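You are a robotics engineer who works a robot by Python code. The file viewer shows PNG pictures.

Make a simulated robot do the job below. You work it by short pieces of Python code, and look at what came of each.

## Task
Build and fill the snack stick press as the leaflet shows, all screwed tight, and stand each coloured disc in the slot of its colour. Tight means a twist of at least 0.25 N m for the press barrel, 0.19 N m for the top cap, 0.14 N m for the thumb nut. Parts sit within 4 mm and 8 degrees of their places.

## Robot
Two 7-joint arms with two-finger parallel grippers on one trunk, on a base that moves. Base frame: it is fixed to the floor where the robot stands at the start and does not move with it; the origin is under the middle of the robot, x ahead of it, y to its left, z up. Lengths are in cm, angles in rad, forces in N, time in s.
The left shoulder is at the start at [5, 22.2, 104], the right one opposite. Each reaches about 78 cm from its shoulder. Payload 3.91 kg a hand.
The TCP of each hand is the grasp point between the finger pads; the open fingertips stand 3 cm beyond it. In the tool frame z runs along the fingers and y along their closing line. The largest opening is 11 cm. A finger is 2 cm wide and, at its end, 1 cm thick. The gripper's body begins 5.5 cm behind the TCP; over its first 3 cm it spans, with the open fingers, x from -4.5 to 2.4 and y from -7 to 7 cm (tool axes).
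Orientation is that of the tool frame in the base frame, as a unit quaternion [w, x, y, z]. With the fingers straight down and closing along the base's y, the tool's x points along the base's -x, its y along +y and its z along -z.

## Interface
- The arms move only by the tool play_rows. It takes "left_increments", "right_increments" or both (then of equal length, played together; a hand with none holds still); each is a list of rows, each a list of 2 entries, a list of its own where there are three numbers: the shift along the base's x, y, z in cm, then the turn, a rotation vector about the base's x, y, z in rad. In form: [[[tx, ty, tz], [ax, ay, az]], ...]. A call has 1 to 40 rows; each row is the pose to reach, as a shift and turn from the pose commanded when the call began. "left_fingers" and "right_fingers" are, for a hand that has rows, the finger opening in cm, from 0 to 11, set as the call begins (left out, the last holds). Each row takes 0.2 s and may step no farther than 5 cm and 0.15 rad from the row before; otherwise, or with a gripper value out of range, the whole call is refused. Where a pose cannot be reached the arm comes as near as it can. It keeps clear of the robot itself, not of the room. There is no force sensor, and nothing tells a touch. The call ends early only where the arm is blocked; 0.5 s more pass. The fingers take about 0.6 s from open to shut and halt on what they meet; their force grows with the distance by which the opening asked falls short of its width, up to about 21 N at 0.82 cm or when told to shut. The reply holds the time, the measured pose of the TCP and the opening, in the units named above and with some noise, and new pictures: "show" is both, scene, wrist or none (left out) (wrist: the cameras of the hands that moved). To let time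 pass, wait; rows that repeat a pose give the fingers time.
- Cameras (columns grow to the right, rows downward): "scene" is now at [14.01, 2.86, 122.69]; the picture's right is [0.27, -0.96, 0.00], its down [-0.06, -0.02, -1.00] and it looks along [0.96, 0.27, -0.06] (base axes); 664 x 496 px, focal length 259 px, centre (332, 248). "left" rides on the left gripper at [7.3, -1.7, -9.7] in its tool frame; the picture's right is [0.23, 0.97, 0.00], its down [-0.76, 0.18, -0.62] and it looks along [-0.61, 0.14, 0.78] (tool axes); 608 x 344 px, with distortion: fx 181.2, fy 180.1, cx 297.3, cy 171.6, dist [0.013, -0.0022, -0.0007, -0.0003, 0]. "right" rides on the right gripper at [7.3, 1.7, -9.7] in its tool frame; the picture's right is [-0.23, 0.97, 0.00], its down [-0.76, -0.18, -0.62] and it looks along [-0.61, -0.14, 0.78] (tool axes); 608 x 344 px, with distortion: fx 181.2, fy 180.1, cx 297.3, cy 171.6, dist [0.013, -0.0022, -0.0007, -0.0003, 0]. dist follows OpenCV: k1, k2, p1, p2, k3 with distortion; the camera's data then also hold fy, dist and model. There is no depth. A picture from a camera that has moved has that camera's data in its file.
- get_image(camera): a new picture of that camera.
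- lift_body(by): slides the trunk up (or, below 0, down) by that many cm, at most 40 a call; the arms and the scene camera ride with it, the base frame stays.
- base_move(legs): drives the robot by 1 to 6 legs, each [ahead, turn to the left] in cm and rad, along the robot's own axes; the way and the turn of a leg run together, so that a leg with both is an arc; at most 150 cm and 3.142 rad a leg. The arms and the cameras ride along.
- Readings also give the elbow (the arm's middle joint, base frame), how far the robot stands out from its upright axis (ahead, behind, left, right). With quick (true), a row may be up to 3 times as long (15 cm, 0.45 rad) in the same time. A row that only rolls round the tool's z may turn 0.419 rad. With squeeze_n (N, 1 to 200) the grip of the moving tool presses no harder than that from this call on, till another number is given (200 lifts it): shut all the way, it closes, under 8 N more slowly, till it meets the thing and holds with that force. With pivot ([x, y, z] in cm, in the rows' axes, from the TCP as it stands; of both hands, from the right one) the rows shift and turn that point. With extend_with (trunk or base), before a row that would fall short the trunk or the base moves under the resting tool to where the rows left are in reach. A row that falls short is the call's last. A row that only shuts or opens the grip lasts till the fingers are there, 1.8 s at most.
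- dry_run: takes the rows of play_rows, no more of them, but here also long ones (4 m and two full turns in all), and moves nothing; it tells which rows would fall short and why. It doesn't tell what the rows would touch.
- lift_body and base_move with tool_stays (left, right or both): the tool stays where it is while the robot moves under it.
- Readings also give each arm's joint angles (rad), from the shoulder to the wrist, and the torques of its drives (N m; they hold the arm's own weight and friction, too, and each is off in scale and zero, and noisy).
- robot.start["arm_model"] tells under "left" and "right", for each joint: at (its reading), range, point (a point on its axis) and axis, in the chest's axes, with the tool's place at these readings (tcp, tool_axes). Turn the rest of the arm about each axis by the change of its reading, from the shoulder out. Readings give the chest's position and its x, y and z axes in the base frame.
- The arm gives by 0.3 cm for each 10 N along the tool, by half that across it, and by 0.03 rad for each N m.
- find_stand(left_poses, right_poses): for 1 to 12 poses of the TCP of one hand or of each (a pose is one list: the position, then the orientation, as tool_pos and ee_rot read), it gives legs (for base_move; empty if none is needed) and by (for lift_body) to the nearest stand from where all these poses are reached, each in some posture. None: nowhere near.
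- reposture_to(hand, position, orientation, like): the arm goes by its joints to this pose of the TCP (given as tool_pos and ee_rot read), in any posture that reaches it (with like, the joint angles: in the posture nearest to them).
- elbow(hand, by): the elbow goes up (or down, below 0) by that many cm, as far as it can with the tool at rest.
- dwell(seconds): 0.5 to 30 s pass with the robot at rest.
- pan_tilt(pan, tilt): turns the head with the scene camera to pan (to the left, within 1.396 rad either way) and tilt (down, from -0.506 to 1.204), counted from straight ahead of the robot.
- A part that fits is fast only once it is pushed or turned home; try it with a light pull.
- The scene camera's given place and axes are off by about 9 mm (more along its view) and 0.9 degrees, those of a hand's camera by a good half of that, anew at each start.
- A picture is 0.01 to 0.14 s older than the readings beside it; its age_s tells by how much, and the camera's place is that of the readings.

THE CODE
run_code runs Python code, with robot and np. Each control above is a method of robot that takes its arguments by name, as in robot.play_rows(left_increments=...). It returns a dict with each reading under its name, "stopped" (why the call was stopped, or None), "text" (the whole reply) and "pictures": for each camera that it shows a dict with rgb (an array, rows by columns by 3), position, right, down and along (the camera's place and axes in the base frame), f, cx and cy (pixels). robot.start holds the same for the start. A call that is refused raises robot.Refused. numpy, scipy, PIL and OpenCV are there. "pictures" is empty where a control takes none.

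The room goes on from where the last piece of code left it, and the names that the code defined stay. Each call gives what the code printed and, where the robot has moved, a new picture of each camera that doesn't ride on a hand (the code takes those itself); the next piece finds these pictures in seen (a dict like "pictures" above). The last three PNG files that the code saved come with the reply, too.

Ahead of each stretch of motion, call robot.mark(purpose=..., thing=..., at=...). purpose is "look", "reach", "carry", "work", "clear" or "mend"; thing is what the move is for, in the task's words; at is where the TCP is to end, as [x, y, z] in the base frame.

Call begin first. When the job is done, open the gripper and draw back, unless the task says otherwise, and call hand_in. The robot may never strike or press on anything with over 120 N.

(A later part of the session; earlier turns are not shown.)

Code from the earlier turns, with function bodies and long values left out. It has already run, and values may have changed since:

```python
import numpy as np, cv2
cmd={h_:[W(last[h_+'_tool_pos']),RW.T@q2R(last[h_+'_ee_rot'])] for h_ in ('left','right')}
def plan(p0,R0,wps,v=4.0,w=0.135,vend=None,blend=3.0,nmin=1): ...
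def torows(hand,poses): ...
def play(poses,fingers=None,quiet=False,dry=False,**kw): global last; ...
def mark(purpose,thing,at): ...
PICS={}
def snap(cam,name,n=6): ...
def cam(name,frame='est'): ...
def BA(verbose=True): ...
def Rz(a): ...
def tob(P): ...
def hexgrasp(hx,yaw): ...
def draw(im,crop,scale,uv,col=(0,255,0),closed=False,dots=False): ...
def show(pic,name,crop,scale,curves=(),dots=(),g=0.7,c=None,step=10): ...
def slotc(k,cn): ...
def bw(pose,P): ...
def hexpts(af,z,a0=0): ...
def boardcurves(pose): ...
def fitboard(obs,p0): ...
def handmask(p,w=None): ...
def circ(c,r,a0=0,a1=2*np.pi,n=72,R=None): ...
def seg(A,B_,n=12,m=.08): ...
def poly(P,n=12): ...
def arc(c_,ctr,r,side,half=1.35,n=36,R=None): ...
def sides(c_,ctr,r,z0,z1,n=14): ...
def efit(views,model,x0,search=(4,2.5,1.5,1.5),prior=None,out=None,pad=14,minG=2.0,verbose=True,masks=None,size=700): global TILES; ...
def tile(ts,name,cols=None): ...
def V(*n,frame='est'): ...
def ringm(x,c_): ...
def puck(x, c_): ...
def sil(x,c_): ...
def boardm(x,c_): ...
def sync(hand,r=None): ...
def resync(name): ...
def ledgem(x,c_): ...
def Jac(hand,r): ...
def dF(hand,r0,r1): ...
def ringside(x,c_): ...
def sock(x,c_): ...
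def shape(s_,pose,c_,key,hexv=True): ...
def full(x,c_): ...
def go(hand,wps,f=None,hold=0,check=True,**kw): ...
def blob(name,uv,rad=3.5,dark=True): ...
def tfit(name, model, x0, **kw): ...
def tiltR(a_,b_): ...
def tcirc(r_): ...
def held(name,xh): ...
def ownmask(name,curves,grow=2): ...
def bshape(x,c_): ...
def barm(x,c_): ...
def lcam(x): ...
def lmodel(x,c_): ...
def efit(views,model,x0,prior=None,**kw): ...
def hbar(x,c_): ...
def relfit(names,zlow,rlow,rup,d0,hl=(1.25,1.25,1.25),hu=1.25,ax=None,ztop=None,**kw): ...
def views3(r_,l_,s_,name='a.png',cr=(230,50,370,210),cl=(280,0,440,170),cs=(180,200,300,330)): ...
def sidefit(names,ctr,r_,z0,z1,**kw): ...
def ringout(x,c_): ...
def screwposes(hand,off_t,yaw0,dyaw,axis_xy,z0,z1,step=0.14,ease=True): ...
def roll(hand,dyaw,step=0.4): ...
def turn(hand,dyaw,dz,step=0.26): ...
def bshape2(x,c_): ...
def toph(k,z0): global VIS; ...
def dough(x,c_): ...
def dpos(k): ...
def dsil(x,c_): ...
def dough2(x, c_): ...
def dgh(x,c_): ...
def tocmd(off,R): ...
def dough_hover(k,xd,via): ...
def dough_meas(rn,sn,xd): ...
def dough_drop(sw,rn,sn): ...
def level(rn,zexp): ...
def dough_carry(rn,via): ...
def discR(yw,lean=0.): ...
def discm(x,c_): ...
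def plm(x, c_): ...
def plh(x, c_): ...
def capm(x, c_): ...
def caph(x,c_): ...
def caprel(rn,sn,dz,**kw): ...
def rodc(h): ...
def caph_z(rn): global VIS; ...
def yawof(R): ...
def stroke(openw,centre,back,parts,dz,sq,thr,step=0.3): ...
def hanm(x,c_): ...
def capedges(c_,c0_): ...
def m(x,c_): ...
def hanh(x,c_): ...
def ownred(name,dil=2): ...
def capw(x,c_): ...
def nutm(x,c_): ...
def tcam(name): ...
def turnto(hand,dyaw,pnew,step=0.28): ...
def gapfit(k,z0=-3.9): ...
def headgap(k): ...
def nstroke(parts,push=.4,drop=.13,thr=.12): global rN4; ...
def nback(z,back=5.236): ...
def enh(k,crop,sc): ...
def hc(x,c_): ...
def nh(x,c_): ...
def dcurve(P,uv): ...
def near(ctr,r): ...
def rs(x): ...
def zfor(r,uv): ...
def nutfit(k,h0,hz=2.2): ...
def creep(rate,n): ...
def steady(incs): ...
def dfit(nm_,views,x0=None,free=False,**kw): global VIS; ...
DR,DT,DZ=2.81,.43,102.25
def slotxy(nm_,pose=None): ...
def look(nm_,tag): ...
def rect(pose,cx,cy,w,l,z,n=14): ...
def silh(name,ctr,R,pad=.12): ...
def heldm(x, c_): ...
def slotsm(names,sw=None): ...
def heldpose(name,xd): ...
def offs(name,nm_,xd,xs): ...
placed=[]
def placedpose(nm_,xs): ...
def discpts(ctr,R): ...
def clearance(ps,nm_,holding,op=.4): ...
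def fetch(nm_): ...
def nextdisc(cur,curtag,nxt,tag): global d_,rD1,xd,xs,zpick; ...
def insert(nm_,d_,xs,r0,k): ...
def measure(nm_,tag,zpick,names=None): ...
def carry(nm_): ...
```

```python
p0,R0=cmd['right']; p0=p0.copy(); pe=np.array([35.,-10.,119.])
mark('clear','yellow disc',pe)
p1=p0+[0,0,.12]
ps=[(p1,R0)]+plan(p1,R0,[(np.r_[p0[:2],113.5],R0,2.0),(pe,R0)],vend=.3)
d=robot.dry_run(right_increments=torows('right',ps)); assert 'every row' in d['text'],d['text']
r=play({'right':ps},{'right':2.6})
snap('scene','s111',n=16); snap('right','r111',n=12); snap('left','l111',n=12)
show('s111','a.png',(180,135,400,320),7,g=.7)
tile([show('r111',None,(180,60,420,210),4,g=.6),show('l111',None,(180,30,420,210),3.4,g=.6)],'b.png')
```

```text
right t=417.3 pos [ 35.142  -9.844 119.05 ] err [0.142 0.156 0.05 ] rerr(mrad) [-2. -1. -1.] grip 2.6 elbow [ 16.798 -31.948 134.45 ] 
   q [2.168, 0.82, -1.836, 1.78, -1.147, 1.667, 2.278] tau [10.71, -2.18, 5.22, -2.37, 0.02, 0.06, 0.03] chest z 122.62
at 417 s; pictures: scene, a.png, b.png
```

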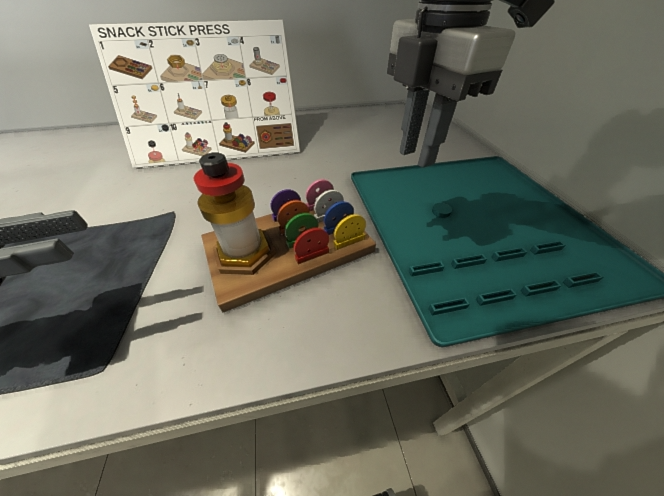

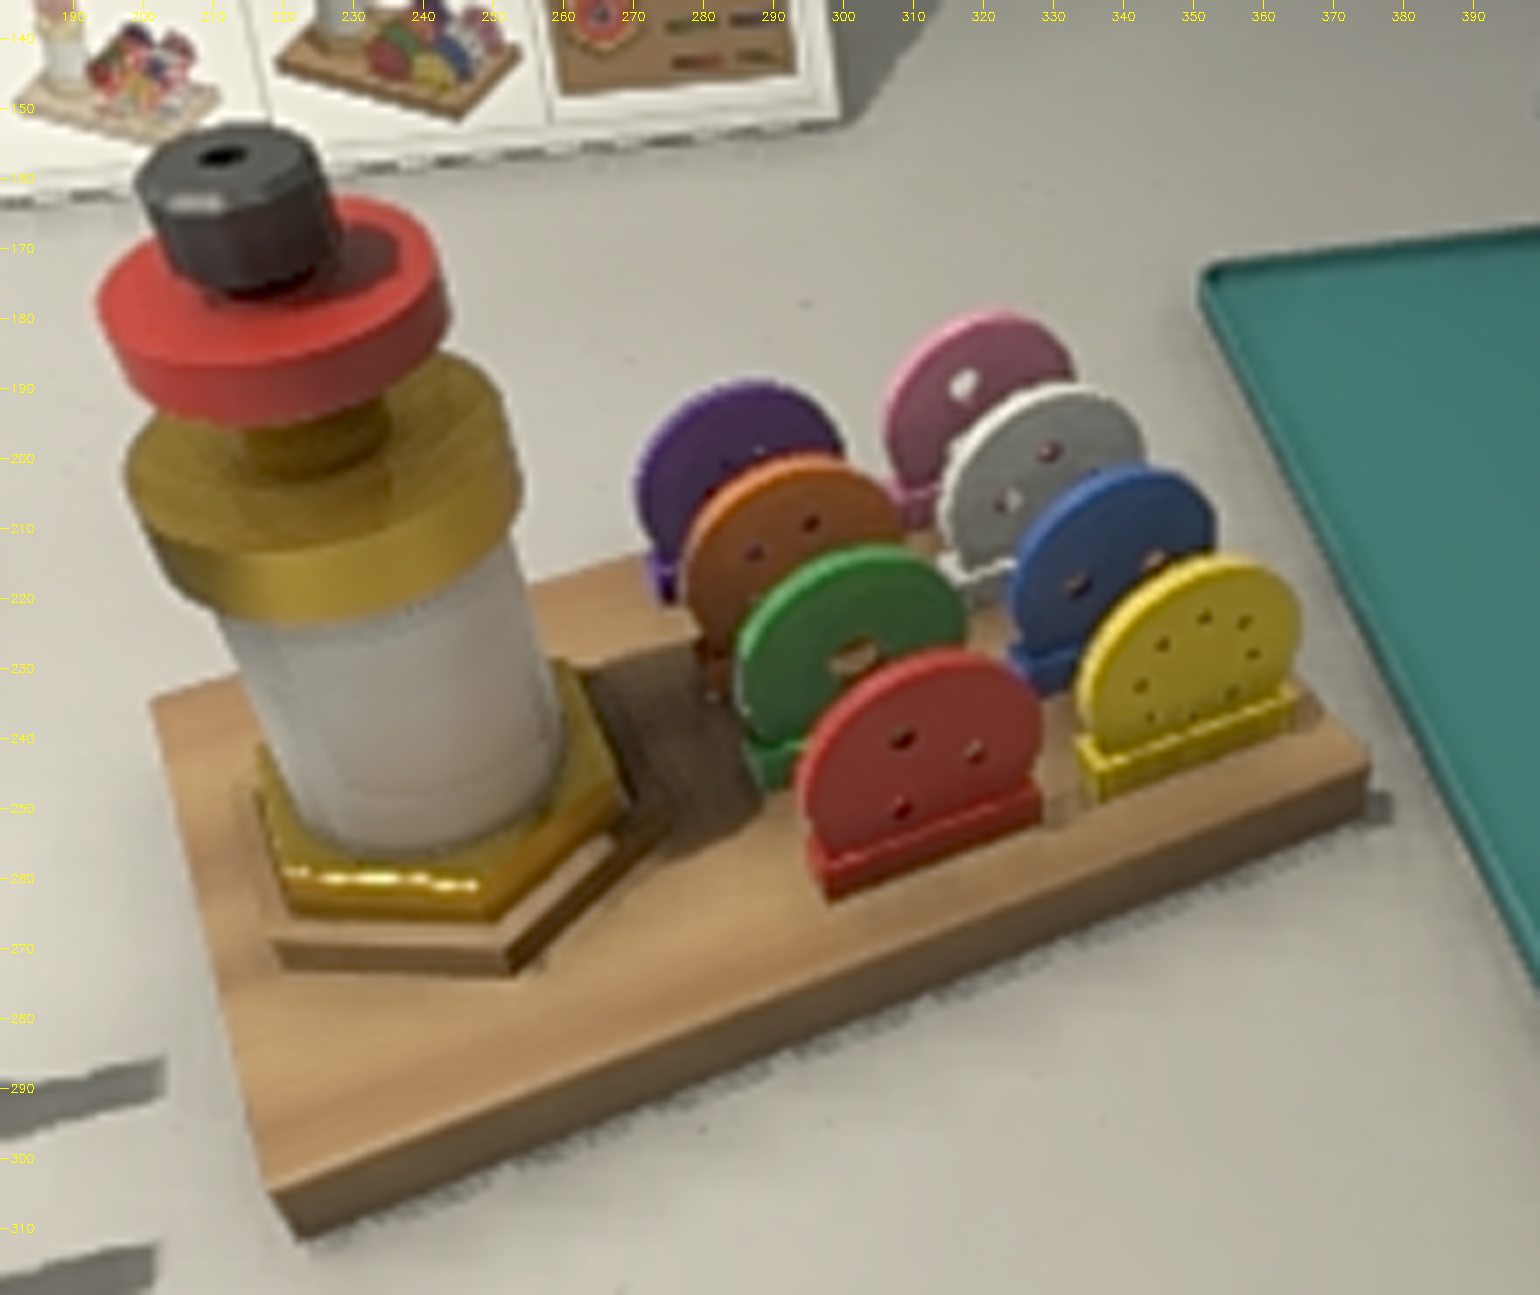

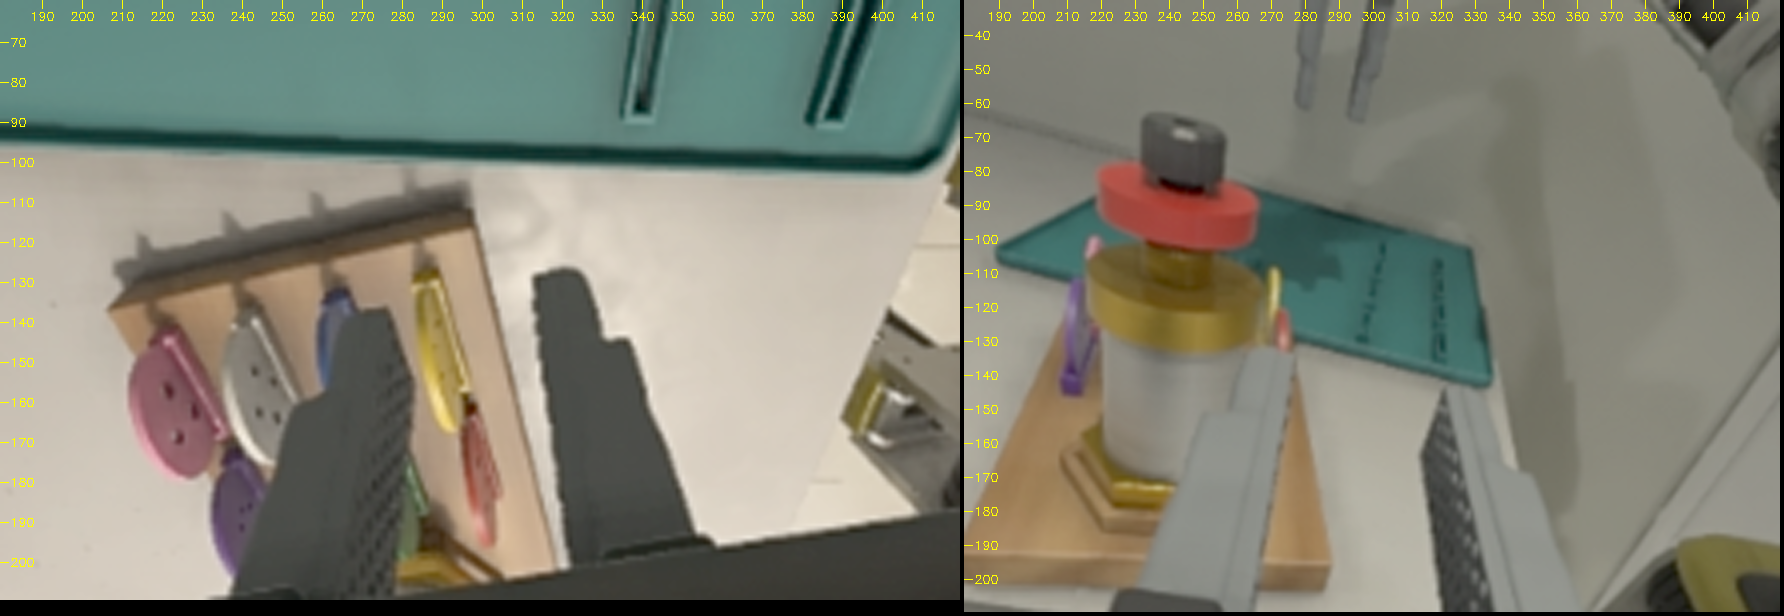

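```python
VIS={}
views={'red':('r104','r104b'),'green':('r105','r105b'),'orange':('r106','r106b'),'purple':('r111',),'pink':('r111','r109'),'white':('r111','r110'),'blue':('r110','r110b'),'yellow':('r111',)}
order=['red','green','orange','purple','yellow','blue','white','pink']; T=[]
XF=np.array([37.92,15.1,.239,102.45])
for nm_ in order:
    ctr,R_=placedpose(nm_,XF); VIS={}
    vs=['s111',views[nm_][0]]; mks=[]
    for k in vs:
        mk=np.zeros(PICS[k]['rgb'].shape[:2],np.uint8); cp=cam(k)['position']
        for q in order:
            if q!=nm_ and (k in ('s111','r111') or placed.index(q)<placed.index(nm_)) and np.linalg.norm(placedpose(q,XF)[0]-cp)<np.linalg.norm(ctr-cp): mk|=silh(k,*placedpose(q,XF),pad=.15)
        mks.append(mk)
    x=efit(V(*vs),discm,[*ctr,XF[2],DR,.4,0],prior=lambda x:[(x[4]-DR)/.005,(x[5]-.4)/.005,x[6]/.15,(x[3]-XF[2])/.1],masks=mks,search=(3,2,1.5),size=240,verbose=False); T+=TILES
    print(nm_,'offset mm (across, along, up)',(10*Rz(-XF[2])@(x[:3]-ctr)).round(1),'yaw deg',round(np.degrees(x[3]-XF[2]),1),'lean deg',round(np.degrees(x[6]),1))
tile(T,'a.png',8)
cp=efit(V('s111'),lambda x,c_:capedges(c_,np.array(x[:3]))[1:],[37.88,15.06,111.98],prior=lambda x:[(x[0]-37.85)/.03])
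hs=efit(V('s111'),lambda x,c_:[arc(c_,x[:3],2.88,'near',1.4),arc(c_,np.array(x[:3])-[0,0,1.08],2.88,'near',1.2)],[37.9,15.05,115.3],prior=lambda x:[(x[0]-37.9)/.03])
print('cap',cp,'wheel',hs)
```

```text
red offset mm (across, along, up) [-1.1 -1.1  0.6] yaw deg 0.3 lean deg 0.1
green offset mm (across, along, up) [ 1.4 -0.7  0.1] yaw deg 0.4 lean deg -1.0
orange offset mm (across, along, up) [ 0.9 -0.8  0.7] yaw deg 0.3 lean deg -0.8
purple offset mm (across, along, up) [-1.4 -2.1 -3. ] yaw deg -1.0 lean deg 19.6
yellow offset mm (across, along, up) [ 0.4 -0.8 -0.1] yaw deg -0.0 lean deg 0.9
blue offset mm (across, along, up) [ 1.  -1.6 -1. ] yaw deg 0.0 lean deg 0.9
white offset mm (across, along, up) [ 1.  -1.3 -0.6] yaw deg -2.3 lean deg 1.6
pink offset mm (across, along, up) [-0.7 -1.3 -1.7] yaw deg 1.8 lean deg 6.2
fit [ 37.85   15.027 112.036] sd [0.059 0.036 0.051] n [68] med px 0.0
fit [ 37.898  14.885 115.381] sd [0.06  0.034 0.042] n [69] med px 0.0
cap [ 37.85   15.027 112.036] wheel [ 37.898  14.885 115.381]
at 417 s; pictures: a.png
```

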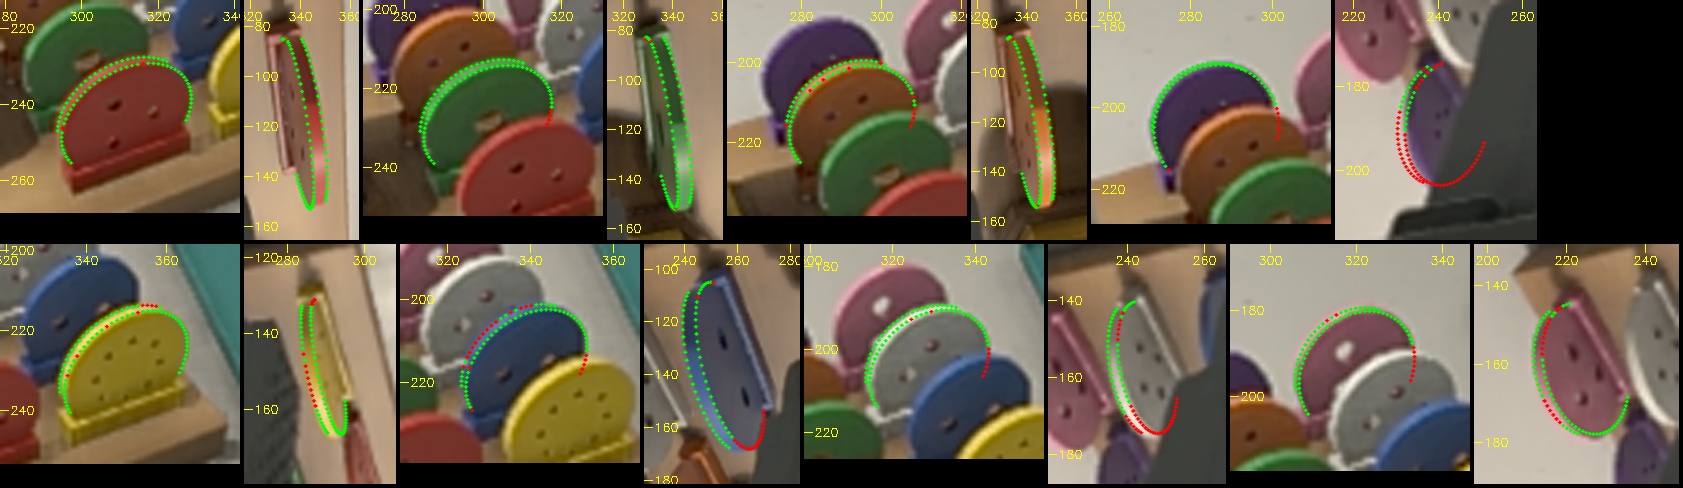

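```python
T=[]
for nm_,vs in (('pink',['r108','r109']),('purple',['r108','r109','l111'])):
    ctr,R_=placedpose(nm_,XF); VIS={}; mks=[]
    for k in vs:
        mk=np.zeros(PICS[k]['rgb'].shape[:2],np.uint8)
        if nm_=='purple' and k[0]=='r': mk|=silh(k,*placedpose('pink',XF),pad=.15)
        mks.append(mk)
    x=efit(V(*vs),discm,[*ctr,XF[2],DR,.4,0],prior=lambda x:[(x[4]-DR)/.005,(x[5]-.4)/.005,x[6]/.15,(x[3]-XF[2])/.1,(x[2]-ctr[2])/.15],masks=mks,search=(2,1.5),size=380,verbose=True); T+=TILES
    print(nm_,'offset mm',(10*Rz(-XF[2])@(x[:3]-ctr)).round(1),'yaw deg',round(np.degrees(x[3]-XF[2]),1),'lean deg',round(np.degrees(x[6]),1))
tile(T,'a.png',5)
ctr,R_=placedpose('purple',XF); cs=[circ(ctr+s_*R_[:,2]*.2,DR,R=R_)[0] for s_ in (-1,1)]
tile([show('s111',None,(262,180,312,230),12,curves=cs),show('l111',None,(190,100,240,150),12,curves=cs,g=.55),show('l111',None,(190,100,240,150),12,g=.55)],'b.png')
```

```text
fit [ 47.281   0.706 104.052   0.239   2.815   0.401   0.005] sd [0.066 0.077 0.103 0.01  0.01  0.009 0.017] n [23, 73] med px 0.0
pink offset mm [ 0.3 -1.  -0.2] yaw deg -0.0 lean deg 0.3
fit [ 45.607   7.392 104.156   0.277   2.81    0.401  -0.039] sd [0.026 0.065 0.087 0.01  0.01  0.01  0.02 ] n [0, 37, 65] med px 0.0
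purple offset mm [-0.2  0.3  0.9] yaw deg 2.2 lean deg -2.3
at 417 s; pictures: a.png, b.png
```

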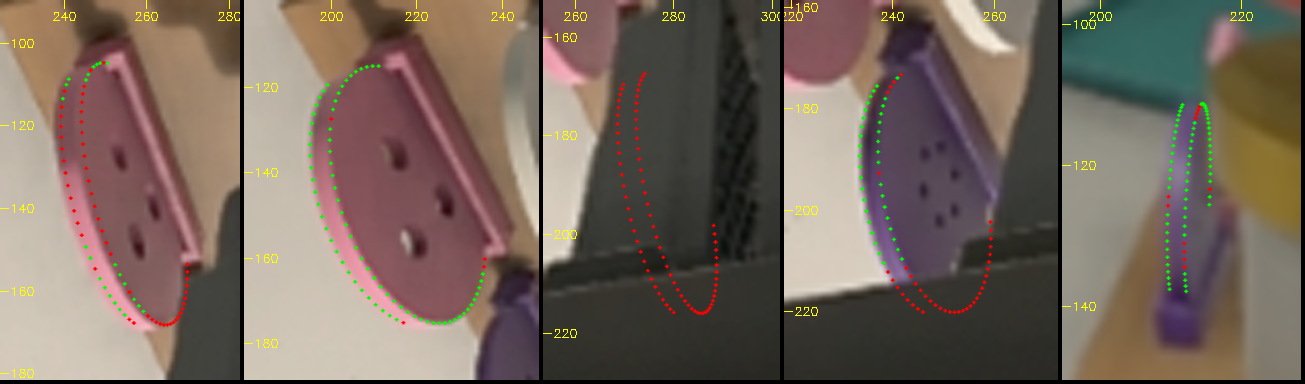

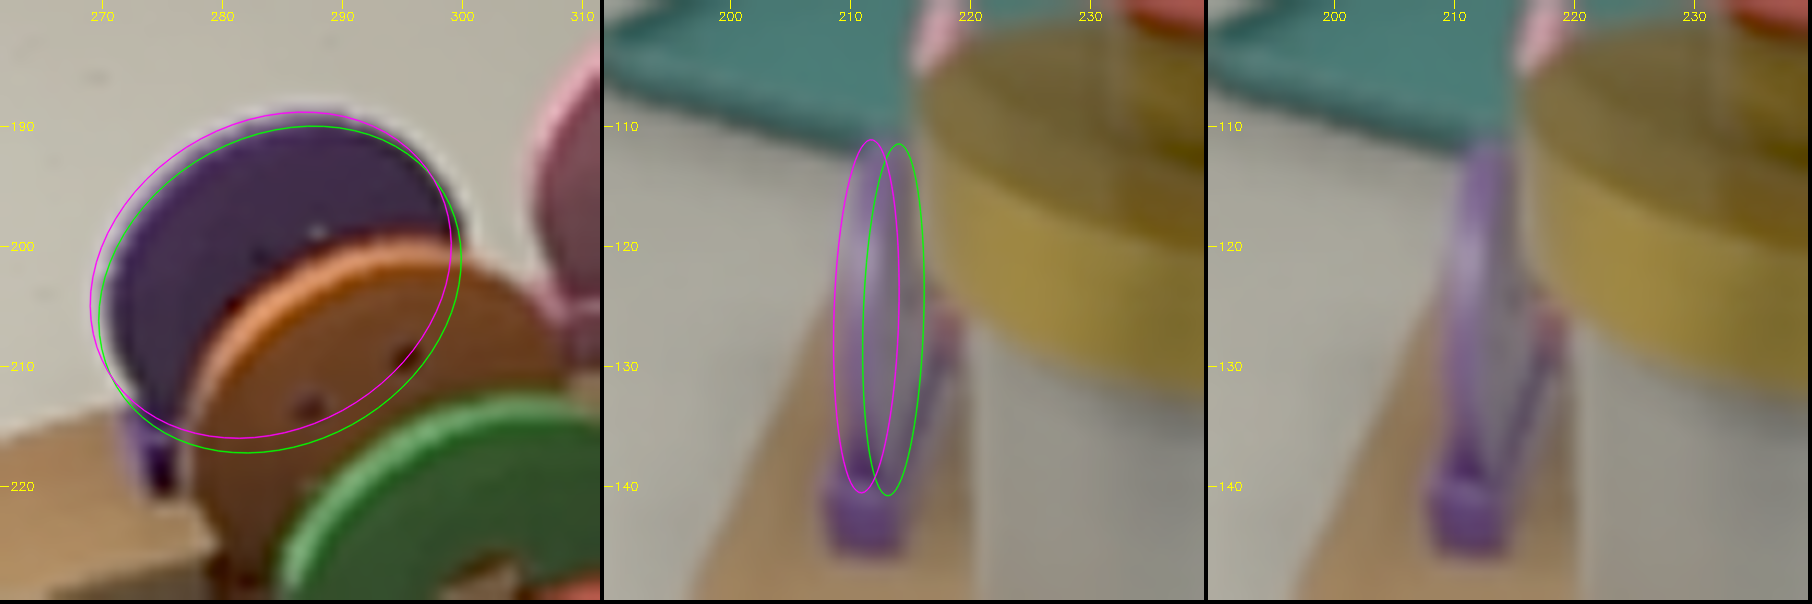

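Request:
hand_in()

```text
Handed in.
```

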